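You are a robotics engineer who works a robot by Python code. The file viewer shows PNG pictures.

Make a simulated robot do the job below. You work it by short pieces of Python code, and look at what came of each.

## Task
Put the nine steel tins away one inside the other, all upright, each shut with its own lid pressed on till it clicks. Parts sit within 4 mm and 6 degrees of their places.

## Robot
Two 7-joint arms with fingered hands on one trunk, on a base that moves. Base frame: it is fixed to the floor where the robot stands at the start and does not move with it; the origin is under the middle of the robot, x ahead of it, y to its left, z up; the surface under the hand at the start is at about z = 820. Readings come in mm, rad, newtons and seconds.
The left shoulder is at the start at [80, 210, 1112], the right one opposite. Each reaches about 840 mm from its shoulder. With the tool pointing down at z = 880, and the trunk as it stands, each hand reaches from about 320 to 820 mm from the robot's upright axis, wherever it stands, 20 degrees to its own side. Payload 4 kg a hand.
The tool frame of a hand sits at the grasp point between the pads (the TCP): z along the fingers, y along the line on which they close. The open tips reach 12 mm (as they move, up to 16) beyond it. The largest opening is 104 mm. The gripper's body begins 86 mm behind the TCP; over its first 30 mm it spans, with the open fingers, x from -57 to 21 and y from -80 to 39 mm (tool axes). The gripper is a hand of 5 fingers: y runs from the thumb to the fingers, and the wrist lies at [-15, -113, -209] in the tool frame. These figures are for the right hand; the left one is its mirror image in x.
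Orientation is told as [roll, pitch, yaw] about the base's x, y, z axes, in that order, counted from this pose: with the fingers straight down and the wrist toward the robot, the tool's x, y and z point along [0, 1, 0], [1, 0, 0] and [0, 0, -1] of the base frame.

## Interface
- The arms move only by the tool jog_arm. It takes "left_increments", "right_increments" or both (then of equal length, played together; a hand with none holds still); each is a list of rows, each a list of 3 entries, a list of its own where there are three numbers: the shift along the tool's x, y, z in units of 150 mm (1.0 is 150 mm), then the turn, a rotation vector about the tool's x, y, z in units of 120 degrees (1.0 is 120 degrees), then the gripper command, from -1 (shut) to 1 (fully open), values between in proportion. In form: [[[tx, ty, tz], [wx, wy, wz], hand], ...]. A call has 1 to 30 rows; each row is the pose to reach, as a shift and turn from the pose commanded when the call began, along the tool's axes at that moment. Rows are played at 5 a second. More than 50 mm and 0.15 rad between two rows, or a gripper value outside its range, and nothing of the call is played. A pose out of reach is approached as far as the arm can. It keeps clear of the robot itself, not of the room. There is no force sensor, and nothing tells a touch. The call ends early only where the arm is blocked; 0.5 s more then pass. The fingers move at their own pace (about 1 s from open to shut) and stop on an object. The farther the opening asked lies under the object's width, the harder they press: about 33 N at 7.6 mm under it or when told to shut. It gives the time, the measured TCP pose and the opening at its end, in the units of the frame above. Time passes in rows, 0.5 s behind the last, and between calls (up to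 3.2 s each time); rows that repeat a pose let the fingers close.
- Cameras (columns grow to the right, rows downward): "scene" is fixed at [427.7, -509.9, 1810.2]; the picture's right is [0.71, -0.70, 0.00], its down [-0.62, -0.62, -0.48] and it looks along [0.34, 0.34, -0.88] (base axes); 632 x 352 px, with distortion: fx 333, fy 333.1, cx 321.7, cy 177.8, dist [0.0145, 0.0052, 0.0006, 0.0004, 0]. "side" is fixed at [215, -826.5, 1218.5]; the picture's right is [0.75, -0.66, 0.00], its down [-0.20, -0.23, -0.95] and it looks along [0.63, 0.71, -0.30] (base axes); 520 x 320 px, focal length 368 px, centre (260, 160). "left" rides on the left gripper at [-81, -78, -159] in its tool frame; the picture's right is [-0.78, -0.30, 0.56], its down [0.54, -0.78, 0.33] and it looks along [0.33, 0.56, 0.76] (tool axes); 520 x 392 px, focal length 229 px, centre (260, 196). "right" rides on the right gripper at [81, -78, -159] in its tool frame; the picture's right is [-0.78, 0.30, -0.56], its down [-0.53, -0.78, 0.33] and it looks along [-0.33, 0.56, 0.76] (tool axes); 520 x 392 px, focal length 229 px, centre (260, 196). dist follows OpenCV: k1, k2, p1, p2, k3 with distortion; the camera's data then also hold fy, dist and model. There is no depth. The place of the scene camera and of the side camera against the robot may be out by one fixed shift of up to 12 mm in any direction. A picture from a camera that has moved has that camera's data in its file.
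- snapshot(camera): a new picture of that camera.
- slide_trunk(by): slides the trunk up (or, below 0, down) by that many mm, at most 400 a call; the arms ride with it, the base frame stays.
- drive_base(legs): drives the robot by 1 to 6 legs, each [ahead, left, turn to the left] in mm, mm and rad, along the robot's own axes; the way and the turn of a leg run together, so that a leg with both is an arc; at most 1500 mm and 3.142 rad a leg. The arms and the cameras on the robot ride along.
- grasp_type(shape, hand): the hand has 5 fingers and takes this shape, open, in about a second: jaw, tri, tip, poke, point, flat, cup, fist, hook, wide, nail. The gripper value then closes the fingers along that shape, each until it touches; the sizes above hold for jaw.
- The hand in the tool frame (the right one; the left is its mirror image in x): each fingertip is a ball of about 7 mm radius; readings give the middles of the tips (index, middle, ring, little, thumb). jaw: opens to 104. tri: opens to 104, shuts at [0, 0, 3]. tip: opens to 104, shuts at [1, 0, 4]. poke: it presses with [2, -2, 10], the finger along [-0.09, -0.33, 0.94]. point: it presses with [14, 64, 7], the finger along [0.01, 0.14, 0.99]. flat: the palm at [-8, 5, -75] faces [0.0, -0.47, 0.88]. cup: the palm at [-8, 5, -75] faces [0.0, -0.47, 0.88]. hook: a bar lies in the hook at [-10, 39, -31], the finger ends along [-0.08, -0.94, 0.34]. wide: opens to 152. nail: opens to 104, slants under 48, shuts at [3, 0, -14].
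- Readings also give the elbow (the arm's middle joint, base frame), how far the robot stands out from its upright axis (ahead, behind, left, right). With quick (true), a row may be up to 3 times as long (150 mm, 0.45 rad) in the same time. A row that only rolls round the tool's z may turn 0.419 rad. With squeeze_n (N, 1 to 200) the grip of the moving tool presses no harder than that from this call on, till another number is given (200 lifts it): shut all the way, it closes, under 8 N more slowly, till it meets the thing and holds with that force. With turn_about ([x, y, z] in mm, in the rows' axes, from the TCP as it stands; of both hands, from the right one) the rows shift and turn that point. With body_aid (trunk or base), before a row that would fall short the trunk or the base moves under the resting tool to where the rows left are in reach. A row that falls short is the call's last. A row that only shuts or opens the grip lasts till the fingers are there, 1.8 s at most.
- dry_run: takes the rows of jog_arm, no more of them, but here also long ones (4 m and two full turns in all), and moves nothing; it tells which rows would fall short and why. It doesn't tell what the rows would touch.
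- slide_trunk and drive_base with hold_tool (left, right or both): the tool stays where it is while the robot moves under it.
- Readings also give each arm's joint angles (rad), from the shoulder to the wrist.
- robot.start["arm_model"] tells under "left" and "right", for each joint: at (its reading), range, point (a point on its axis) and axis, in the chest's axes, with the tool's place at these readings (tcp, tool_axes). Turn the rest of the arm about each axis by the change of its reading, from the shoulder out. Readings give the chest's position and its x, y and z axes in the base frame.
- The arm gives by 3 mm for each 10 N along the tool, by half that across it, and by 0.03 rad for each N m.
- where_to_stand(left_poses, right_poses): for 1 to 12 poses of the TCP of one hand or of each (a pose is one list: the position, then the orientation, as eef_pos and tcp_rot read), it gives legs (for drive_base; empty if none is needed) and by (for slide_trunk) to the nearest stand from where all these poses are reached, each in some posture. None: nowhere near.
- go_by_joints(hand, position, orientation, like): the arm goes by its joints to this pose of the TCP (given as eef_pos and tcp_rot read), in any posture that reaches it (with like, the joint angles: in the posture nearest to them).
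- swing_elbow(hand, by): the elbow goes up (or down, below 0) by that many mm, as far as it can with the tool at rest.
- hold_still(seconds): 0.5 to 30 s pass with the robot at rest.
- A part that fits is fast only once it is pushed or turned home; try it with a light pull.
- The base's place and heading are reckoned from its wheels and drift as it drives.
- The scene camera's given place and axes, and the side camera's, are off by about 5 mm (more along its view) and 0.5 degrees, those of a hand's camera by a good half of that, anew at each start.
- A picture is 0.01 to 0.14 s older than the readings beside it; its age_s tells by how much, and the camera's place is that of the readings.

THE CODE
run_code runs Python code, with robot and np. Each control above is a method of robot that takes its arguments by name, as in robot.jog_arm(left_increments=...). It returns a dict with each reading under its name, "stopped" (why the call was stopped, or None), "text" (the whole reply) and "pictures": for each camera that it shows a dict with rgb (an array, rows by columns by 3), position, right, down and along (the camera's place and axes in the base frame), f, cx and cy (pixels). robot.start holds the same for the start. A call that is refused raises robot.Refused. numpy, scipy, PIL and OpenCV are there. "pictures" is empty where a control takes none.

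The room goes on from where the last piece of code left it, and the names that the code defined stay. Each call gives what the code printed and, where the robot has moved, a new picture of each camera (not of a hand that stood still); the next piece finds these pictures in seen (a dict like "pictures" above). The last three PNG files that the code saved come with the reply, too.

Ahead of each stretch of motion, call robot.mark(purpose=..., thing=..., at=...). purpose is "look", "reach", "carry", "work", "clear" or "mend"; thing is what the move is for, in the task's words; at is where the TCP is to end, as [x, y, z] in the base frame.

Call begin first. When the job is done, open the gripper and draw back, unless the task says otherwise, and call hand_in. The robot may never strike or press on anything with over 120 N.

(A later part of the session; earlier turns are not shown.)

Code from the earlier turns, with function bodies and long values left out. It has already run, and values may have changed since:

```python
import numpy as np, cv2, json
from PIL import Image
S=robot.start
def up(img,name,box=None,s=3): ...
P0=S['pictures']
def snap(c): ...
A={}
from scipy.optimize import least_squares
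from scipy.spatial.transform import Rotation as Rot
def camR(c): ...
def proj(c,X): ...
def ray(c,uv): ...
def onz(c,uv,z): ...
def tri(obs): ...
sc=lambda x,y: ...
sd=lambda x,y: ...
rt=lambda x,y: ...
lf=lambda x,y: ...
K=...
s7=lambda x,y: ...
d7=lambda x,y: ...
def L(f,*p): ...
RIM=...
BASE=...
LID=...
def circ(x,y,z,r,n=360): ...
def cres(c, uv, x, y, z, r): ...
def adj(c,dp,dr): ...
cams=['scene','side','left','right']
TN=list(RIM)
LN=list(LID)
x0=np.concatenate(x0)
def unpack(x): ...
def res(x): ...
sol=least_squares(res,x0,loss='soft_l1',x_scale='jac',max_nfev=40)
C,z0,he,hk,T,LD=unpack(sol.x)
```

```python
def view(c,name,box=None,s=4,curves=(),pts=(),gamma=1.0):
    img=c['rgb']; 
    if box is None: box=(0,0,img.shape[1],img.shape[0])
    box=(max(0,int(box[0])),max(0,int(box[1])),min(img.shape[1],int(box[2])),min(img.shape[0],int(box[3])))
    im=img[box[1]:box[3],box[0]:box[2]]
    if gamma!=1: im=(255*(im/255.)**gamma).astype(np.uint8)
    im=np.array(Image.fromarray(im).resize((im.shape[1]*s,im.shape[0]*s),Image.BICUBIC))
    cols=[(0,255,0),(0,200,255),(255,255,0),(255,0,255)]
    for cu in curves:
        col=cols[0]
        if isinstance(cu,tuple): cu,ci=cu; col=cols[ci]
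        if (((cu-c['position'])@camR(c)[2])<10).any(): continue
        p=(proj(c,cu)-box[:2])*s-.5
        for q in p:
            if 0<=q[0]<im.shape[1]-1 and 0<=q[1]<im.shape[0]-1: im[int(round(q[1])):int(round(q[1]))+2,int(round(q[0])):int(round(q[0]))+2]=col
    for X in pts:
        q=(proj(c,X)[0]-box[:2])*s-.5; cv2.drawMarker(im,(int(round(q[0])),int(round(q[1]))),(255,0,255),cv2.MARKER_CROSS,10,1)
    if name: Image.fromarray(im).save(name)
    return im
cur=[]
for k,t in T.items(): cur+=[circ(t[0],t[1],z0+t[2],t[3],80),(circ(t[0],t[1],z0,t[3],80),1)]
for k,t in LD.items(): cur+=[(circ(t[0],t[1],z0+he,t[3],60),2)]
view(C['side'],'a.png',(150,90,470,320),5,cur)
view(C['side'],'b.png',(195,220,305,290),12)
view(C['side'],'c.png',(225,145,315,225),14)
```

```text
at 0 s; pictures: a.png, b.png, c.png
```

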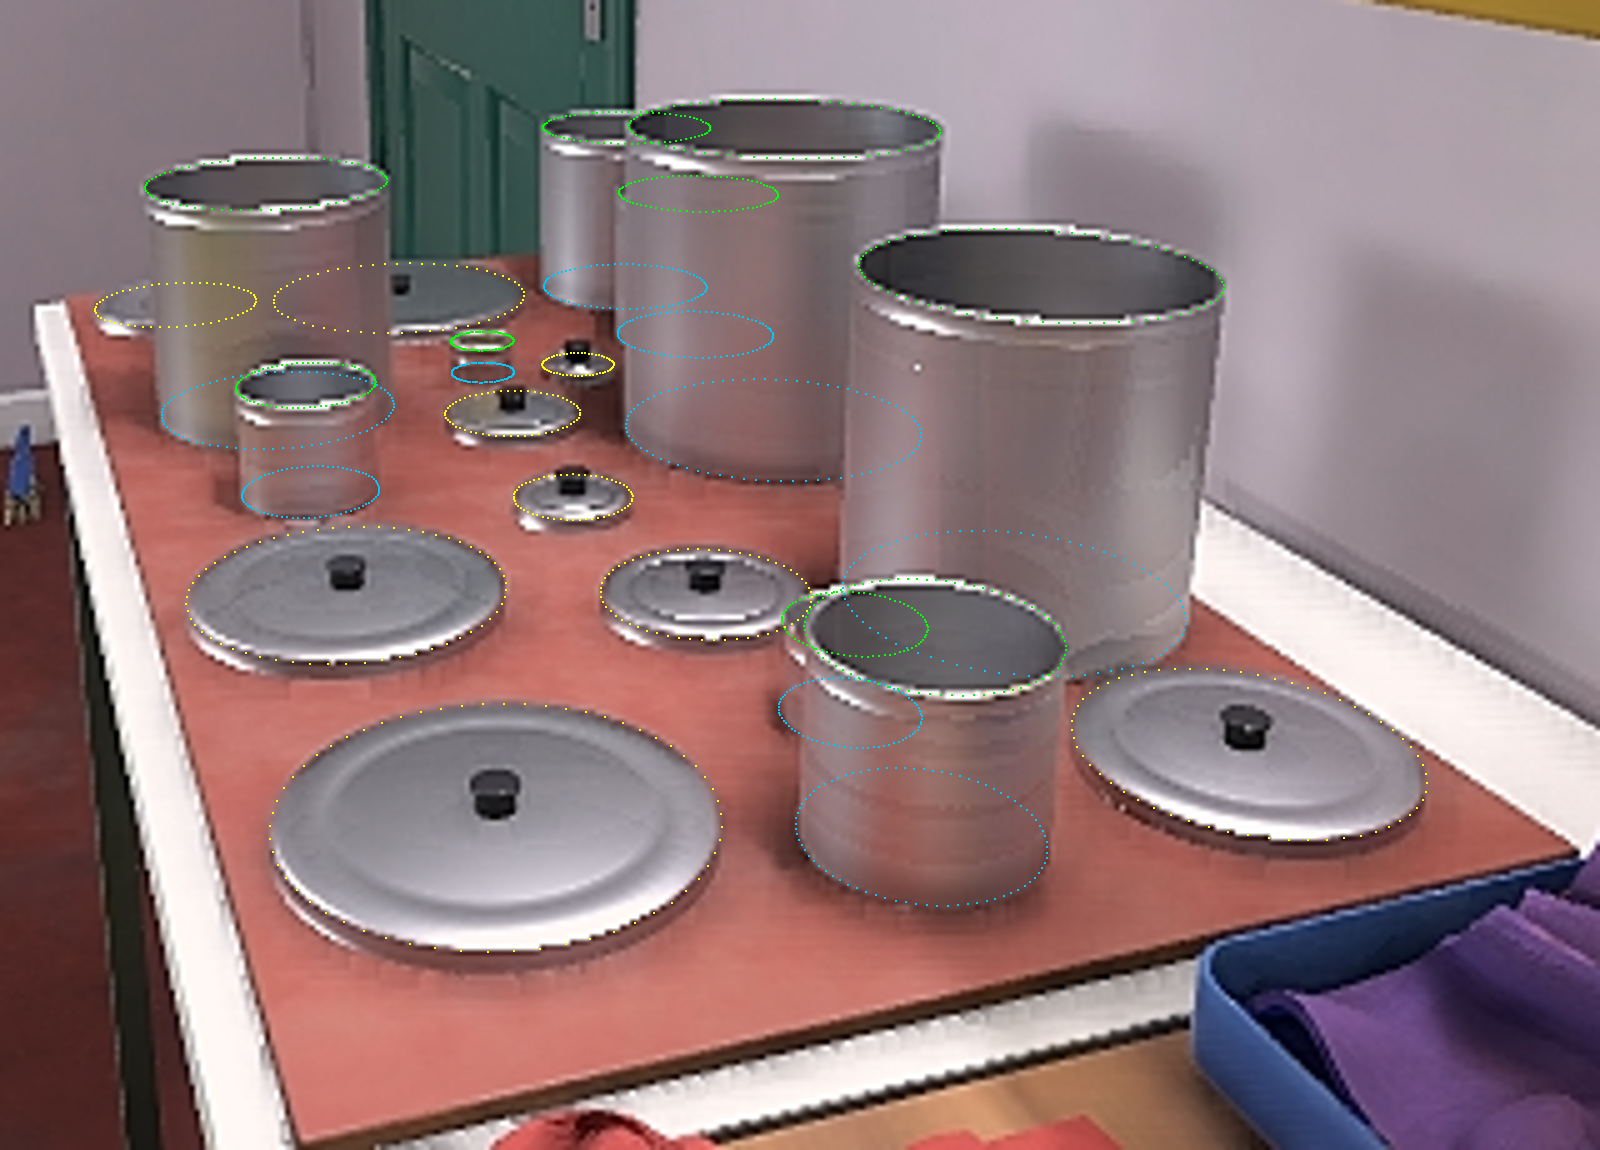

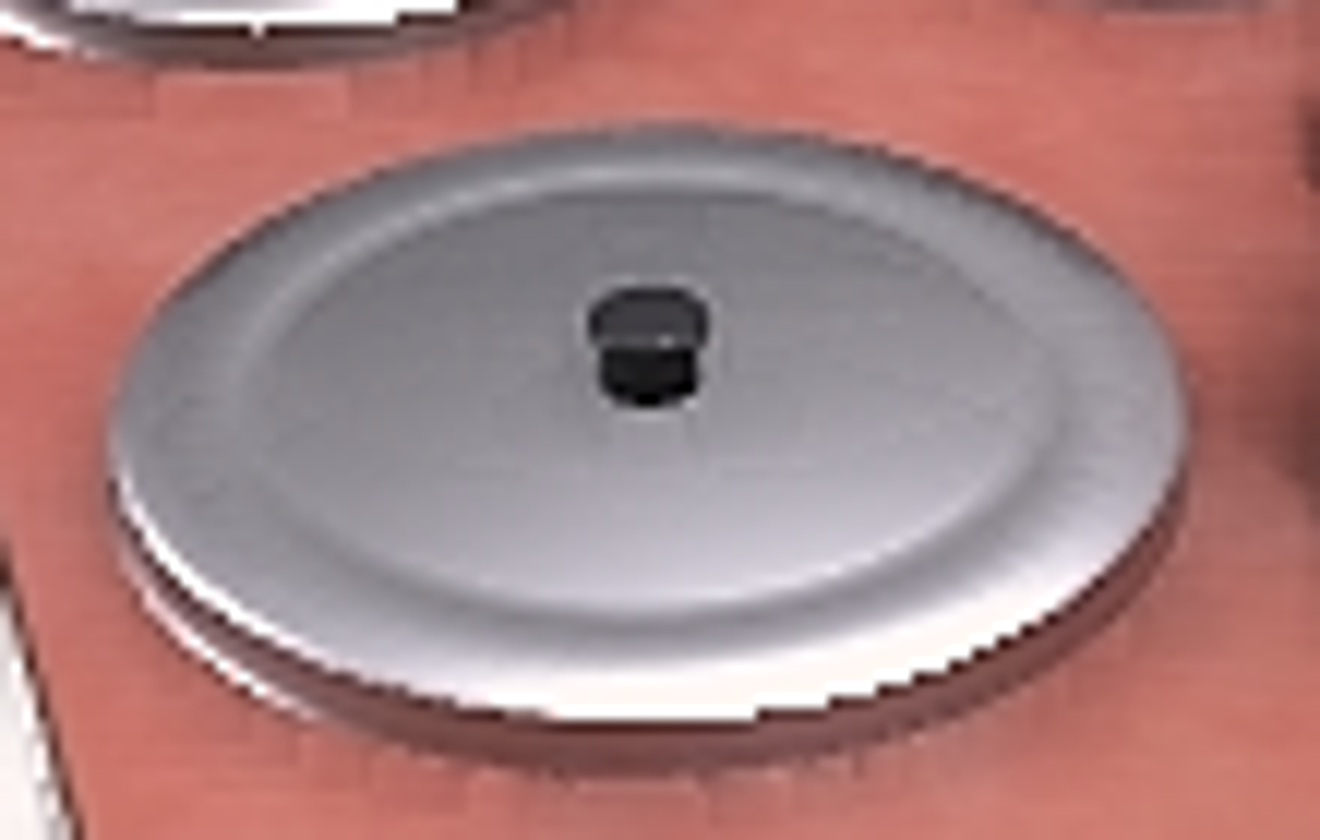

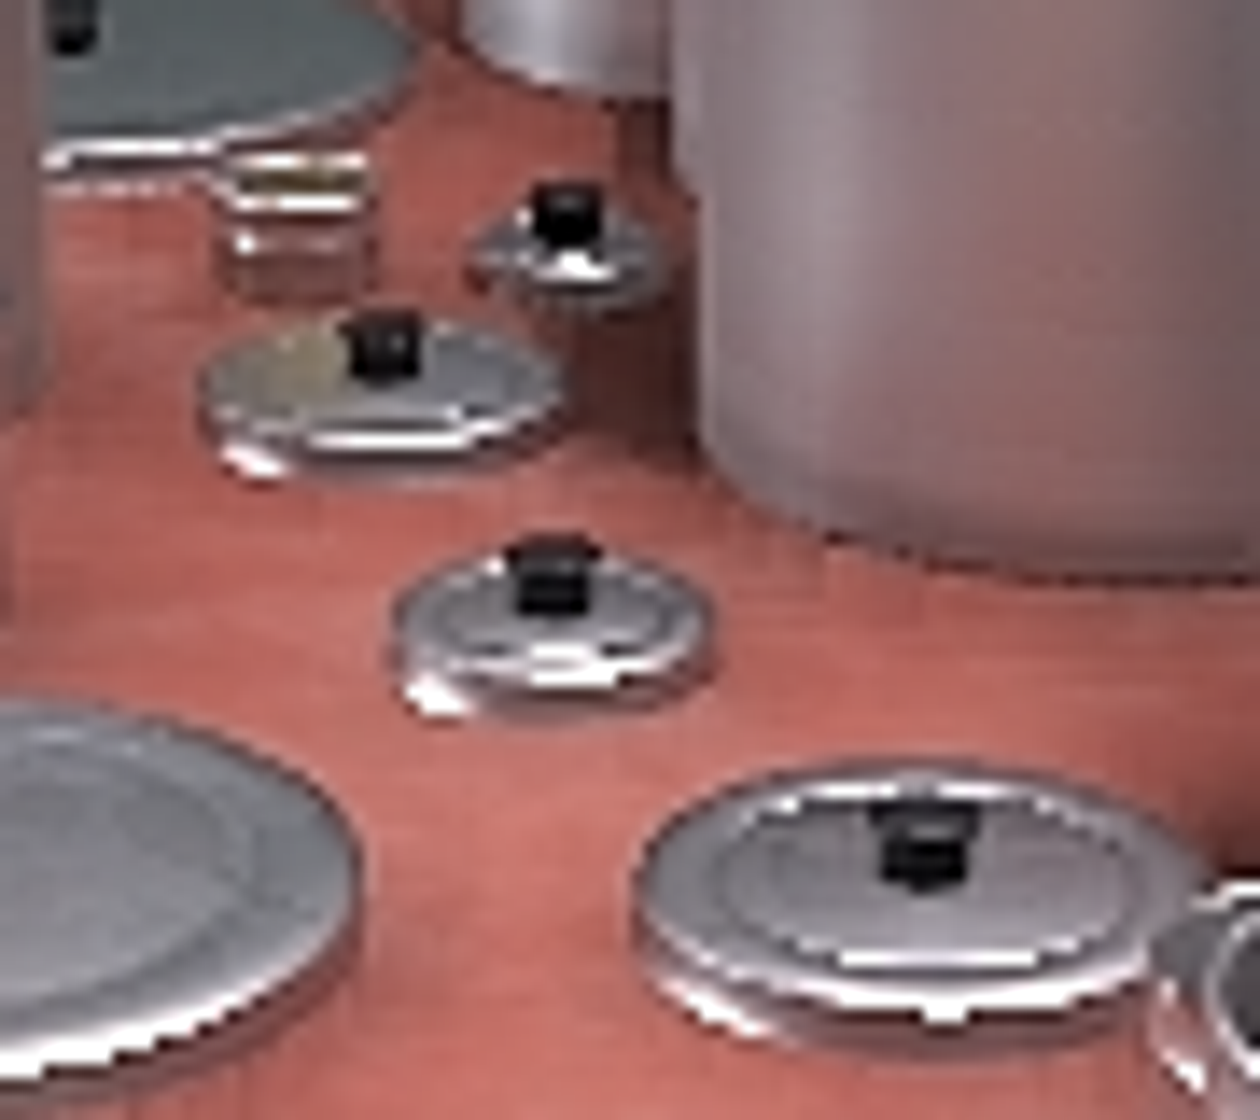

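```python
view(C['scene'],'a.png',(0,0,632,352),2,gamma=.7)
view(C['right'],'b.png',None,3,gamma=.7)
view(C['left'],'c.png',None,3,gamma=.7)
print('shelf',tri([(C['scene'],np.array([454.5,297.5])),(C['side'],np.array([415,72.5]))]))
print('shelf2',tri([(C['scene'],np.array([590,240])),(C['right'],np.array([425,164]))]))
for n,o in {'c1':dict(scene=sc(70,220),side=sd(52,238),left=lf(110,1158)),'c2':dict(scene=sc(402,1194),right=rt(830,1302)),'c3':dict(scene=sc(1012,936),side=sd(1262,683)),'t1':dict(scene=sc(46,217),left=lf(95,1195),side=sd(27,245))}.items():
    X,r=tri([(C[c],uv) for c,uv in o.items()]); print(n,X.round(1),dict(zip(o,r)))
print('table corners',onz(C['scene'],L(sc,(46,217),(385,1245),(1135,918),(585,68)),828))
print('legs',onz(C['left'],[[338,263]],0),onz(C['right'],[[15,158],[143,308]],0))
```

```text
shelf (array([ 667.48 , -601.93 , 1171.009]), [array([1. , 0.2]), array([-1.4,  0.4])])
shelf2 (array([ 942.416, -719.404, 1171.222]), [array([-0. , -0.8]), array([-0. ,  0.6])])
c1 [808.5 376.  834.3] {'scene': array([-0.2, -0.3]), 'side': array([0.2, 0. ]), 'left': array([0.3, 0.2])}
c2 [ 449.  -455.   834.4] {'scene': array([-0.1,  0.1]), 'right': array([ 0. , -0.1])}
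c3 [ 873.6 -639.6  833.1] {'scene': array([-0.4, -0.1]), 'side': array([ 0.6, -0. ])}
t1 [796.7 400.3 825.8] {'scene': array([0.1, 0.2]), 'left': array([-0.1,  0.7]), 'side': array([ 0.6, -0.3])}
table corners [[ 796.336  399.516  828.   ]
 [ 420.979 -468.127  828.   ]
 [ 950.007 -695.253  828.   ]
 [1316.941  168.831  828.   ]]
legs [[801.994 374.614   0.   ]] [[ 812.028  375.792   -0.   ]
 [ 453.216 -456.426    0.   ]]
at 0 s; pictures: a.png, b.png, c.png
```

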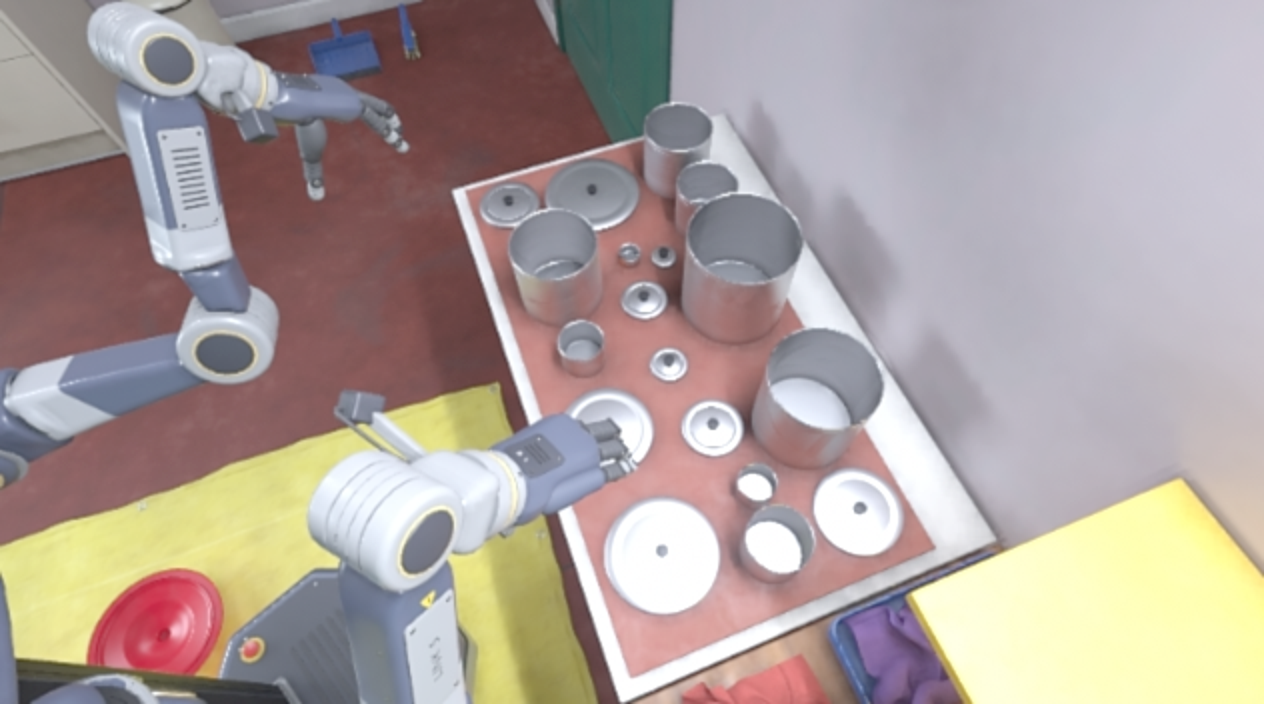

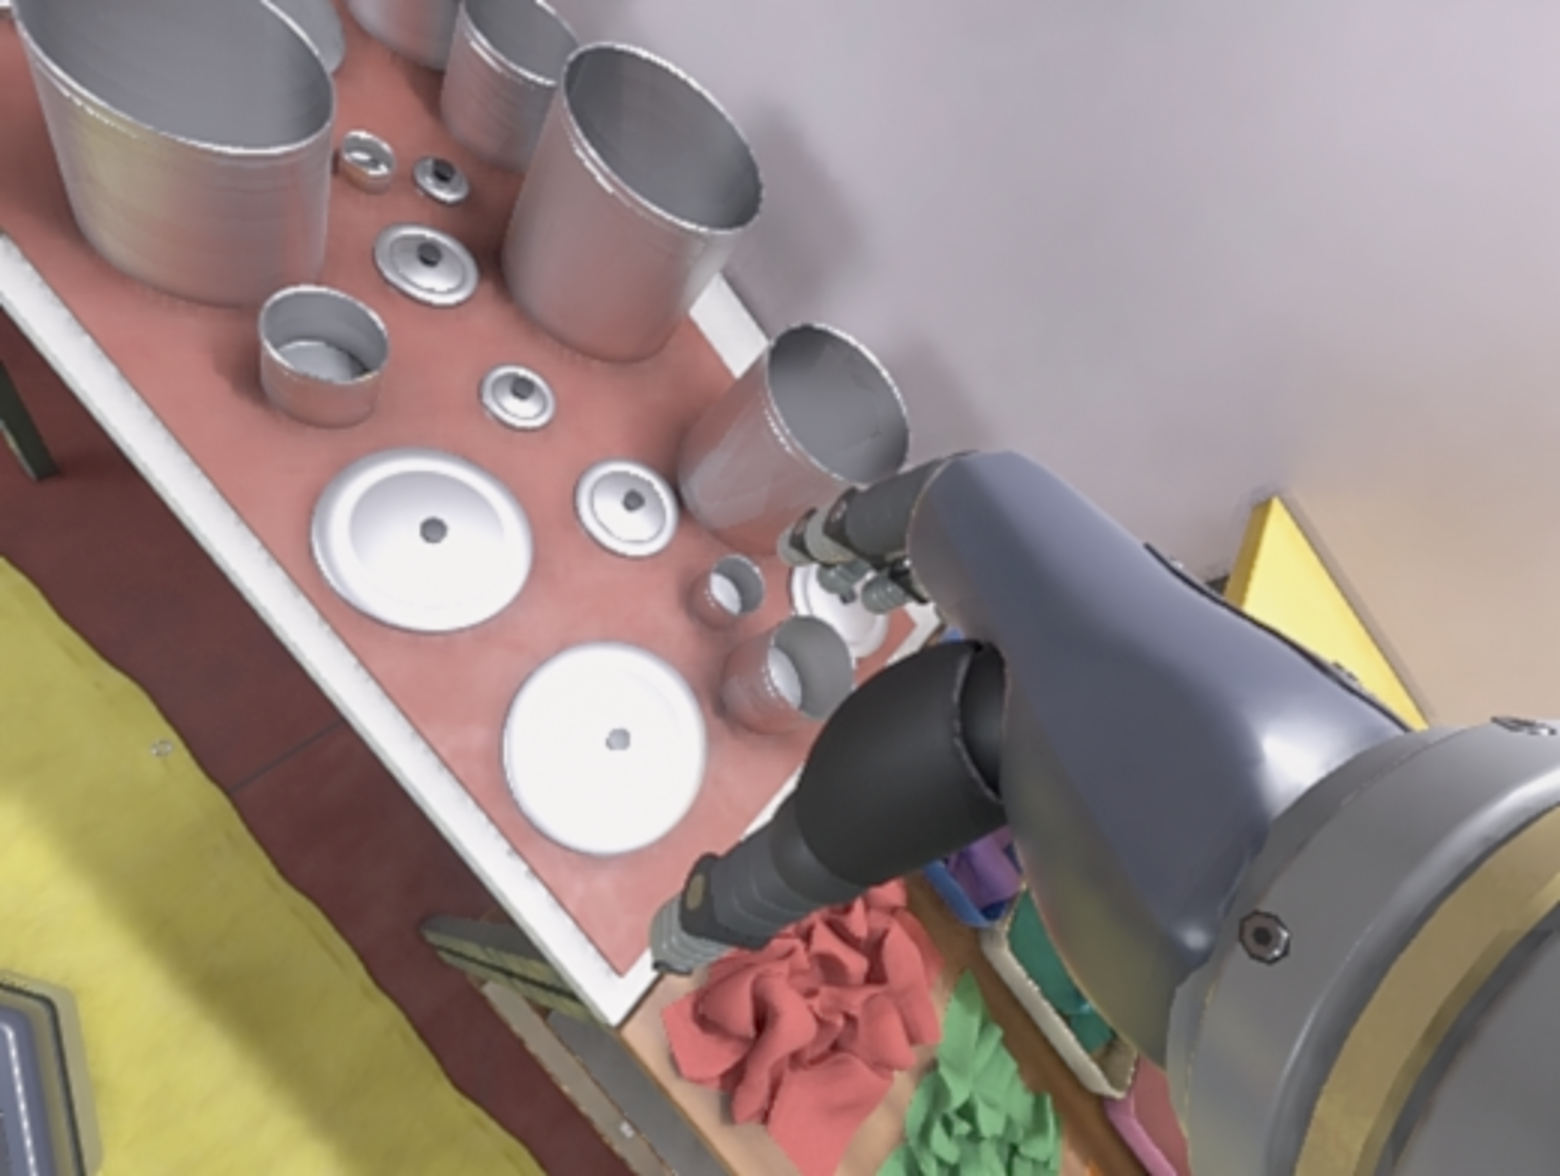

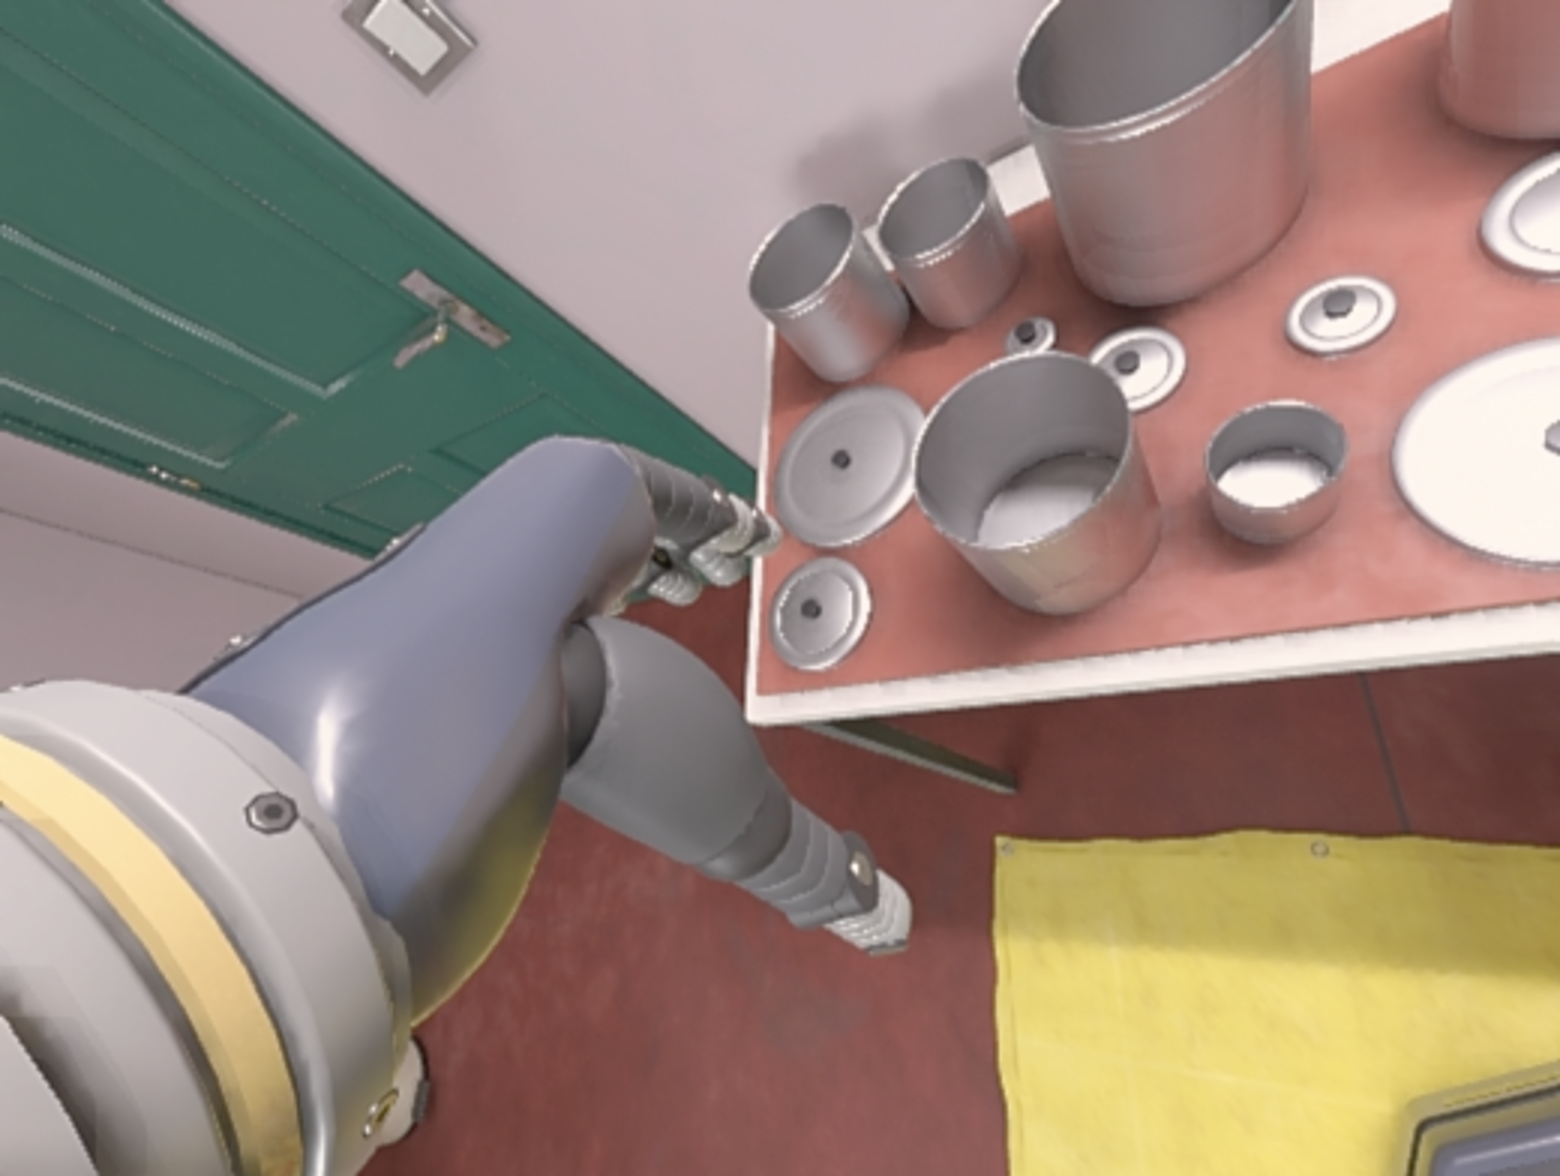

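```python
print('dish',onz(C['scene'],np.array([[90,650],[115,595],[180,570],[222,605],[205,665]])/2,20))
for z in (200,300): print('base',z,onz(C['scene'],np.array([[222,675],[235,635],[315,570],[462,632],[475,650]])/2,z))
print(tri([(C['scene'],np.array([315,570])/2),(C['left'],np.array([1425,1130])/3)]))
AM=S['arm_model']
def fk(hand,q,full=False):
    m=AM[hand]; R=np.eye(3); t=np.zeros(3); pts=[]; axs=[]
    for i in range(7):
        p=np.array(m['point'][i]); a=np.array(m['axis'][i]); a=a/np.linalg.norm(a)
        pts.append(R@p+t); axs.append(R@a)
        Ri=Rot.from_rotvec(a*(q[i]-m['at'][i])).as_matrix()
        t=t+R@(p-Ri@p); R=R@Ri
    P=R@np.array(m['tcp'])+t; Rt=R@np.array(m['tool_axes']).T
    return (P,Rt,np.array(pts),np.array(axs)) if full else (P,Rt)
R0=np.array([[0,1,0],[1,0,0],[0,0,-1.]]).T
def Rrpy(rpy): return Rot.from_euler('xyz',rpy).as_matrix()@R0
def Ryaw(deg): return Rrpy([0,0,np.radians(deg)])
for h in ('left','right'):
    P,Rt,pts,axs=fk(h,AM[h]['at'],True); print(h,(pts-P)@Rt)
# where does the robot itself suggest standing?
ZB=834.3
tp={k:T[k][:2] for k in T}; lp={'L1':'L1','L2':'L2','L3':'L3','L4':'L4','L5':'La','L6':'Le','L7':'Lc','L8':'Ld','L9':'Lb'}
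lp={k:LD[v][:2] for k,v in lp.items()}
try:
    w=robot.where_to_stand(right_poses=[[*lp['L1'],852,0,0,.5],[*tp['T2'],880,0,0,-.7],[*lp['L6'],852,0,0,-.9],[*tp['T6'],975,0,0,.1],[*tp['T5'],950,0,0,0],[*lp['L8'],852,0,0,-.8],[*tp['T9'],1200,0,0,-.2],[*lp['L7'],852,0,0,-.4],[*tp['T7'],1100,0,0,0]])
    print(w['text'])
except Exception as e: print(e)
```

```text
dish [[-426.05   564.324   20.   ]
 [-330.208  647.308   20.   ]
 [-187.53   590.107   20.   ]
 [-152.551  434.408   20.   ]
 [-246.744  335.873   20.   ]]
base 200 [[-161.989  206.5    200.   ]
 [-103.682  260.525  200.   ]
 [  95.147  258.449  200.   ]
 [ 256.609  -90.735  200.   ]
 [ 254.75  -140.51   200.   ]]
base 300 [[-125.119  161.988  300.   ]
 [ -70.448  212.643  300.   ]
 [ 115.98   210.697  300.   ]
 [ 267.372 -116.708  300.   ]
 [ 265.629 -163.379  300.   ]]
(array([241.558,  97.266, 514.961]), [array([ 20.2, -13.4]), array([28.4, 44.6])])
left [[  52.615 -510.454   23.443]
 [  52.557 -510.522   93.444]
 [  23.247 -426.886   77.562]
 [ -53.764 -231.447   58.677]
 [ -25.018 -204.729  -31.277]
 [  14.975 -113.397 -209.182]
 [  15.008  -71.331 -153.281]]
right [[ 102.357 -420.698   14.52 ]
 [ 102.208 -420.773   84.52 ]
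 [  36.796 -361.157   67.923]
 [-125.341 -228.066   45.842]
 [ -78.996 -199.344  -35.654]
 [ -15.008 -113.484 -209.296]
 [ -14.964  -71.323 -153.39 ]]
legs: [[525.0, 75.0, 0.0]]
by: 200.0
at 0 s; pictures: scene, side
```

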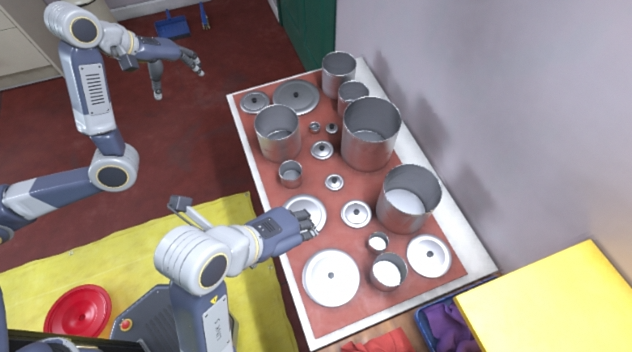

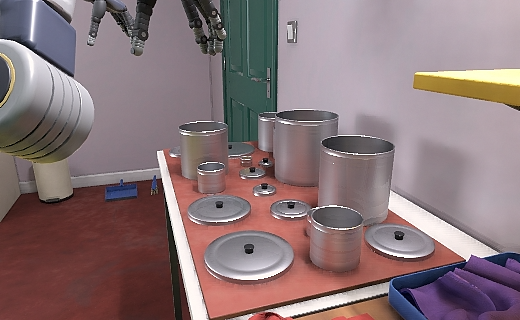

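```python
TH={k:T[k][2]+z0-ZB for k in T}; TR={k:T[k][3] for k in T}
print({k:round(v,1) for k,v in TH.items()})
def hand_spheres(hand='right',h=20):
    s=[]
    for x in (6,-11): s+=[(x,h+7,4,7),(x,h+16,-20,10),(x,h+22,-45,11),(x,32,-72,15)]
    s+=[(-28,60,0,8),(-28,60,-25,10),(-28,50,-50,11),(-43,57,-19,8),(-43,50,-45,11),(-43,30,-72,15)]
    s+=[(0,-h-7,3,8),(0,-h-18,-25,12),(0,-h-26,-55,17),(0,-52,-88,24)]
    for x in (-33,-3): s+=[(x,15,-90,25),(x,-20,-106,26),(x,-52,-125,29)]
    s+=[(-15,-71,-153,47),(-15,-113,-209,58),(84,-84,-166,30),(45,-90,-170,20)]
    s=np.array(s,float)
    if hand=='left': s[:,0]*=-1
    return s
def cyl_d(P,c,r,ztop):
    dr=np.linalg.norm(P[:,:2]-c,axis=1)-r; dz=P[:,2]-ztop
    return np.where((dr<0)&(dz<0),np.maximum(dr,dz),np.hypot(np.maximum(dr,0),np.maximum(dz,0)))
def clearance(p,R,tins,hand='right',h=20):
    s=hand_spheres(hand,h); P=s[:,:3]@R.T+p
    return min([(cyl_d(P,tp[k],TR[k]+1,ZB+TH[k])-s[:,3]).min() for k in tins]+[999])
sites=[]
for i in range(1,10):
    t=f'T{i}'; l=f'L{i}'; rest=[f'T{j}' for j in range(i,10)]
    sites.append((l,np.r_[lp[l],ZB+21],rest))
    sites.append((t+'on',np.r_[tp[t],ZB+TH[t]+13],rest[1:]))
    if i<9: n=f'T{i+1}'; sites.append((t+'in',np.r_[tp[n],ZB+TH[t]+15],rest[2:]))
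ys=np.arange(-100,81,15); print('      ',ys)
for n,p,tins in sites: print(n.ljust(6),np.array([min(99,int(clearance(p,Ryaw(y),tins))) for y in ys]))
```

```text
{'T9': np.float64(180.4), 'T8': np.float64(160.4), 'T7': np.float64(142.4), 'T6': np.float64(122.6), 'T5': np.float64(101.6), 'T4': np.float64(84.2), 'T3': np.float64(64.6), 'T2': np.float64(44.5), 'T1': np.float64(25.7)}
       [-100  -85  -70  -55  -40  -25  -10    5   20   35   50   65   80]
L1     [ 11   0  -9 -13 -14  -6   1  -4 -14 -18 -33 -47 -53]
T1on   [ 8  3 -2 -6 -6 -7 -8 -5  3 15 25  9 -1]
T1in   [-30 -32 -23  -9   4  14   9   0 -10 -15 -16  -9  -4]
L2     [-22   4  35  39  31  29  25  12   4   0   2   9  17]
T2on   [-30 -23 -15  -6  12  14   9   0 -10 -15 -16  -9  -1]
T2in   [-5  2 13 26 40 45 40 32 23 16 13  0 -8]
L3     [-13 -17 -15 -15 -13 -10 -14 -10  -1   5   5  -6 -23]
T3on   [ 5 10 19 31 44 48 40 32 23 16 13  0 -8]
T3in   [56 61 74 95 99 92 85 80 69 60 56 53 57]
L4     [  5  13  14  10  -1 -10 -14 -14  -6   1   6  -1 -15]
T4on   [74 78 89 99 99 92 85 80 69 60 56 53 57]
T4in   [16 18 21 30 37 41 38 31 27 23 19  4 -6]
L5     [86 81 78 81 89 96 97 83 68 55 44 40 42]
T5on   [21 18 21 30 38 46 45 39 31 25 21  6 -5]
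T5in   [99 99 99 99 99 99 99 99 99 99 99 99 99]
L6     [-27 -15  -3  -3  -3   4  29  44  36  28  24  14   3]
T6on   [99 99 99 99 99 99 99 99 99 99 99 99 99]
T6in   [99 99 99 99 99 99 99 99 99 99 99 99 99]
L7     [78 69 64 72 91 99 99 99 99 99 99 99 99]
T7on   [99 99 99 99 99 99 99 99 99 99 99 99 99]
T7in   [99 99 99 99 99 99 99 99 99 99 99 92 84]
L8     [99 99 99 99 99 99 99 99 99 99 99 99 99]
T8on   [99 99 99 99 99 99 99 99 99 99 99 93 85]
T8in   [99 99 99 99 99 99 99 99 99 99 99 99 99]
L9     [99 99 99 99 99 99 99 99 99 99 99 99 99]
T9on   [99 99 99 99 99 99 99 99 99 99 99 99 99]
at 0 s; pictures: none, as the robot has not moved
```

```python
def pose(r,h): return np.array(r[h+'_eef_pos'],float),Rrpy(r[h+'_tcp_rot'])
def sphere_curves(c,P,rad):
    out=[]
    for p,r in zip(P,rad):
        d=p-c['position']; d/=np.linalg.norm(d); a=np.cross(d,[0,0,1]); a/=np.linalg.norm(a); b=np.cross(d,a)
        t=np.linspace(0,2*np.pi,int(12+r*1.2),endpoint=False); out.append(p+r*(np.outer(np.cos(t),a)+np.outer(np.sin(t),b)))
    return out
def hc(c,r,h,hh=52):
    p,R=pose(r,h); s=hand_spheres(h,hh); return sphere_curves(c,s[:,:3]@R.T+p,s[:,3])
view(C['scene'],'a.png',(35,0,215,110),8,hc(C['scene'],S,'left'))
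view(C['scene'],'b.png',(145,180,330,300),8,hc(C['scene'],S,'right'))
view(C['side'],'c.png',(70,0,240,70),8,hc(C['side'],S,'right')+hc(C['side'],S,'left'))
```

```text
at 0 s; pictures: a.png, b.png, c.png
```

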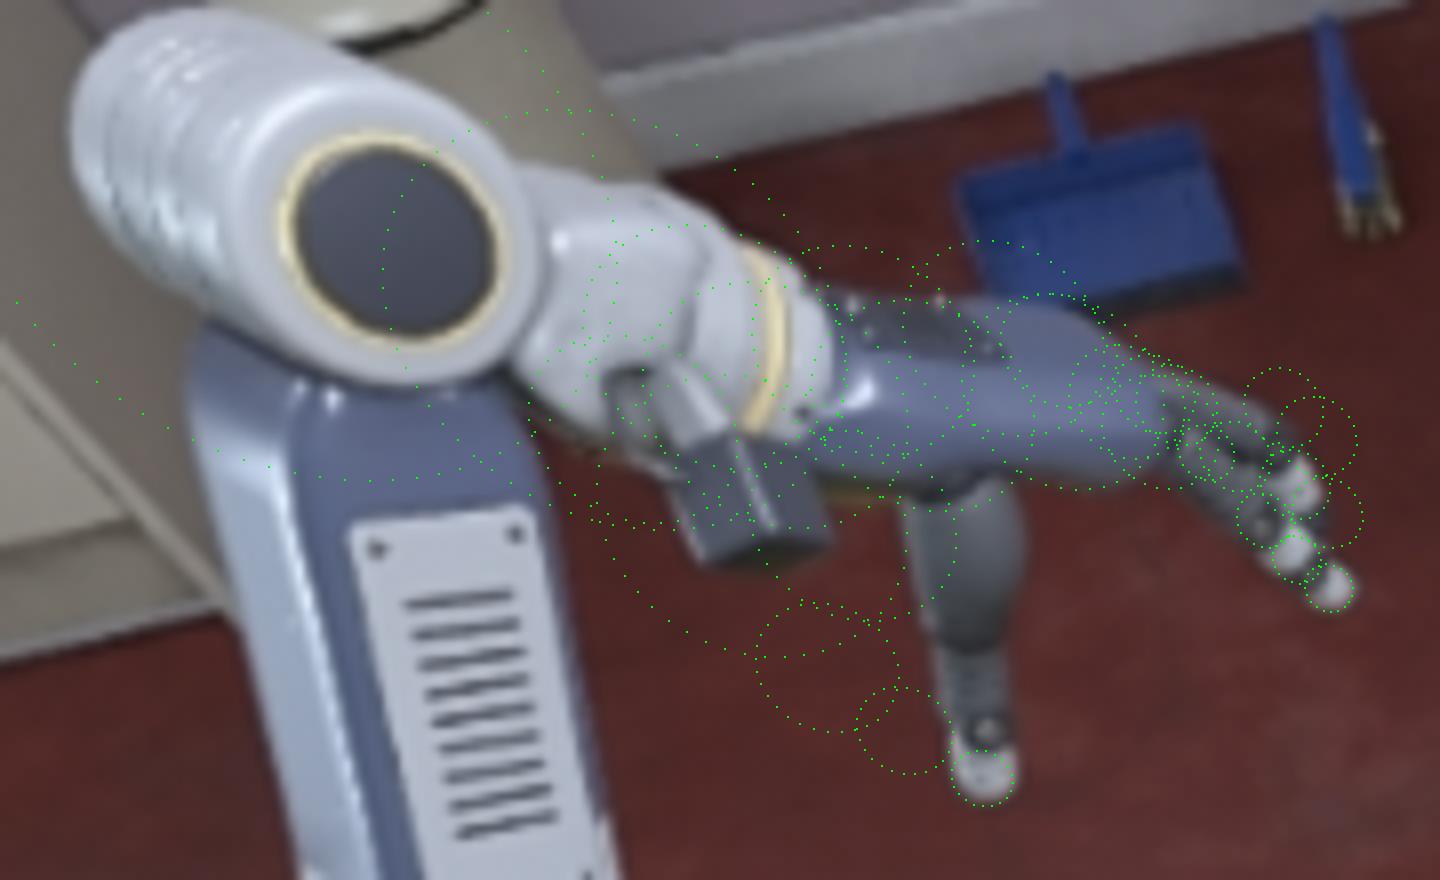

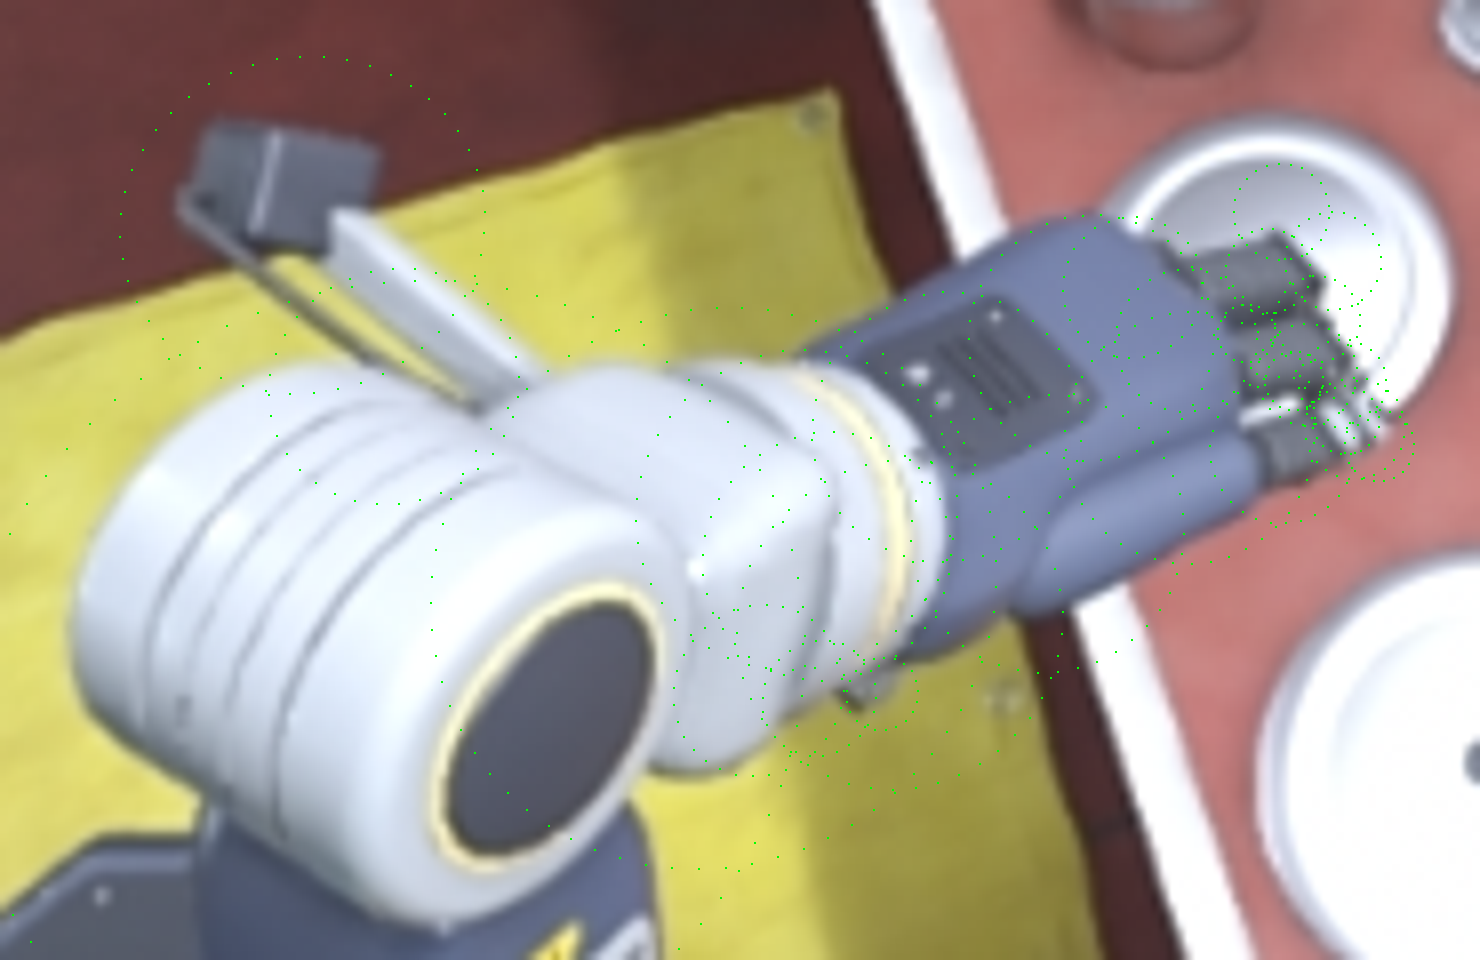

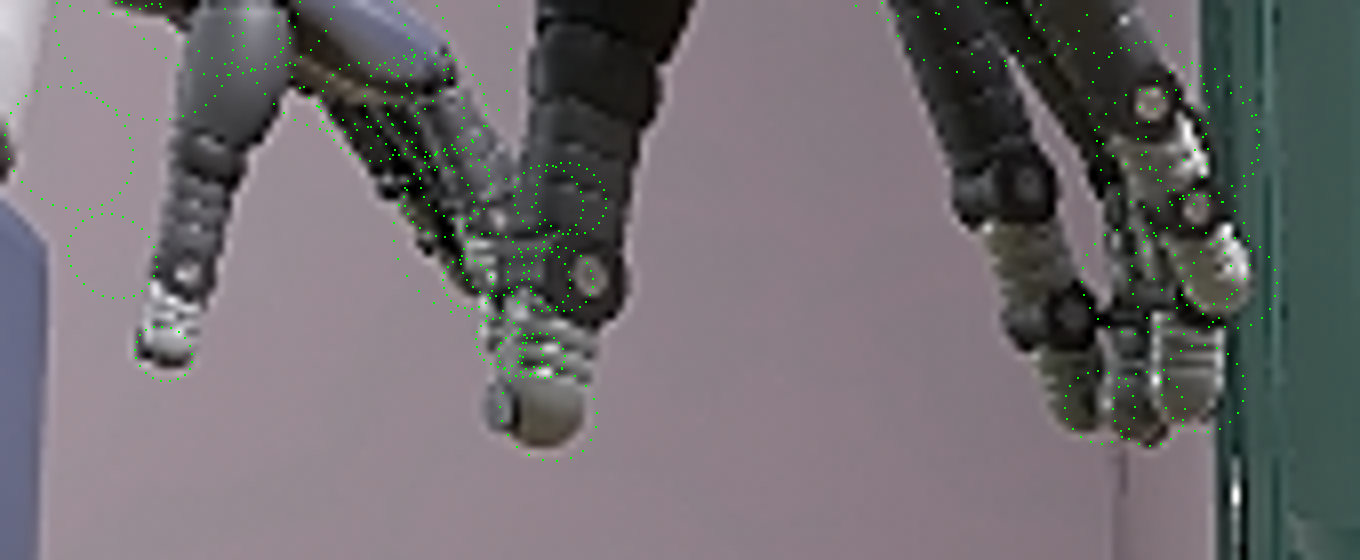

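```python
def hand_spheres(hand='right',h=20,ring=True):
    s=[]
    def chain(tip,base,bulge,rs):
        tip=np.array(tip,float);base=np.array(base,float); n=len(rs)
        return [(*(tip+(base-tip)*i/(n-1)+np.array([0,bulge,0])*np.sin(np.pi*i/(n-1))),rs[i]) for i in range(n)]
    b=5+(52-h)*.25
    s+=chain((6,h+7,4),(11,20,-72),b,[7,8,8,9,10,13]); s+=chain((-11,h+7,4),(-8,24,-72),b,[7,8,8,9,10,13])
    if ring:
        s+=chain((-28,60,0),(-27,22,-74),5,[7,8,8,9,10,13]); s+=chain((-43,57,-19),(-45,16,-78),5,[7,8,8,9,10,13])
    else: s+=[(-28,25,-50,18),(-44,20,-55,16)]
    s+=chain((0,-h-7,3),(0,-28,-84),-4,[7,8,10,14,18,18])
    for x in (-40,-16,5): s+=[(x,8,-84,18),(x,-12,-97,18),(x*.8-3,-32,-110,19)]
    s+=[(-15,-50,-125,32),(-15,-75,-158,40),(-15,-113,-209,55),(85,-83,-167,21),(55,-80,-165,12),(30,-78,-162,14)]
    s=np.array(s,float)
    if hand=='left': s[:,0]*=-1
    return s
view(C['scene'],'a.png',(35,0,215,110),8,hc(C['scene'],S,'left'))
view(C['scene'],'b.png',(145,180,330,300),8,hc(C['scene'],S,'right'))
def clearance(p,R,tins,hand='right',h=20,ring=True):
    s=hand_spheres(hand,h,ring); P=s[:,:3]@R.T+p
    return min([(cyl_d(P,tp[k],TR[k]+1,ZB+TH[k])-s[:,3]).min() for k in tins]+[999])
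for ring in (True,False):
  print('      ',ys)
  for n,p,tins in sites[:16]: print(n.ljust(6),np.array([min(99,int(clearance(p,Ryaw(y),tins,h=17,ring=ring))) for y in ys]))
```

```text
[-100  -85  -70  -55  -40  -25  -10    5   20   35   50   65   80]
L1     [ 16   2  -6 -12 -13  -4   3  -1 -11 -17 -28 -41 -41]
T1on   [ 8  7  2  0 -5 -5 -3  3 13 25 32 15  4]
T1in   [-29 -31 -22  -8   4  15  17   2  -7 -14 -15  -7   1]
L2     [-13  12  42  47  40  36  28  15   7   1   3  11  19]
T2on   [-29 -22 -14  -5   9  19  17   2  -7 -14 -15  -7   1]
T2in   [18 24 29 36 42 43 38 34 27 23 17  3 -5]
L3     [  0  -7 -11  -9  -2  -7 -13  -9   0   5   6   2 -17]
T3on   [20 24 30 37 44 43 38 34 27 23 17  3 -5]
T3in   [66 71 84 99 99 96 90 86 72 63 57 54 58]
L4     [ 14  22  20  15   1  -7 -13 -13  -4   3   5   3  -4]
T4on   [84 88 98 99 99 96 90 86 72 63 57 54 58]
T4in   [23 19 22 32 38 40 40 38 30 24 21  7 -4]
L5     [89 83 79 82 91 98 99 93 75 60 47 43 45]
T5on   [23 19 22 32 39 44 46 40 33 28 22  7 -4]
T5in   [99 99 99 99 99 99 99 99 99 99 99 99 99]
L6     [-18  -8   6   6   6  13  37  45  39  34  31  17   6]
       [-100  -85  -70  -55  -40  -25  -10    5   20   35   50   65   80]
L1     [ 19  18  12   8   4   0   0   5   4  -9 -28 -41 -41]
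T1on   [ 8  7  2  0 -5 -5 -3  3 13 25 32 15  4]
T1in   [-4 -8 -8 -5 -4  0  8 15  8  3  0 -1 -1]
L2     [-13  12  42  47  40  36  34  33  31  26  19  15  16]
T2on   [-1  2  6  7 11 14 17 17 12  7  3 -1 -1]
T2in   [18 24 29 36 42 43 38 34 27 23 21 20 18]
L3     [  0  -7 -11  -9  -2   3   9   3   0   3   6   2 -17]
T3on   [20 24 30 37 44 43 38 34 27 23 21 20 18]
T3in   [66 71 84 99 99 96 90 88 88 85 81 74 69]
L4     [14 22 20 18 17 16 10  3  0  0  5  3 -4]
T4on   [84 88 98 99 99 96 90 88 88 85 81 74 69]
T4in   [27 31 35 33 35 40 40 38 30 24 21 21 19]
L5     [99 99 99 95 93 95 99 93 75 60 47 43 45]
T5on   [31 34 35 33 35 42 46 40 33 28 25 26 24]
T5in   [99 99 99 99 99 99 99 99 99 99 99 99 99]
L6     [-18  -8   6   6   6  13  37  45  39  34  31  31  29]
at 0 s; pictures: a.png, b.png
```

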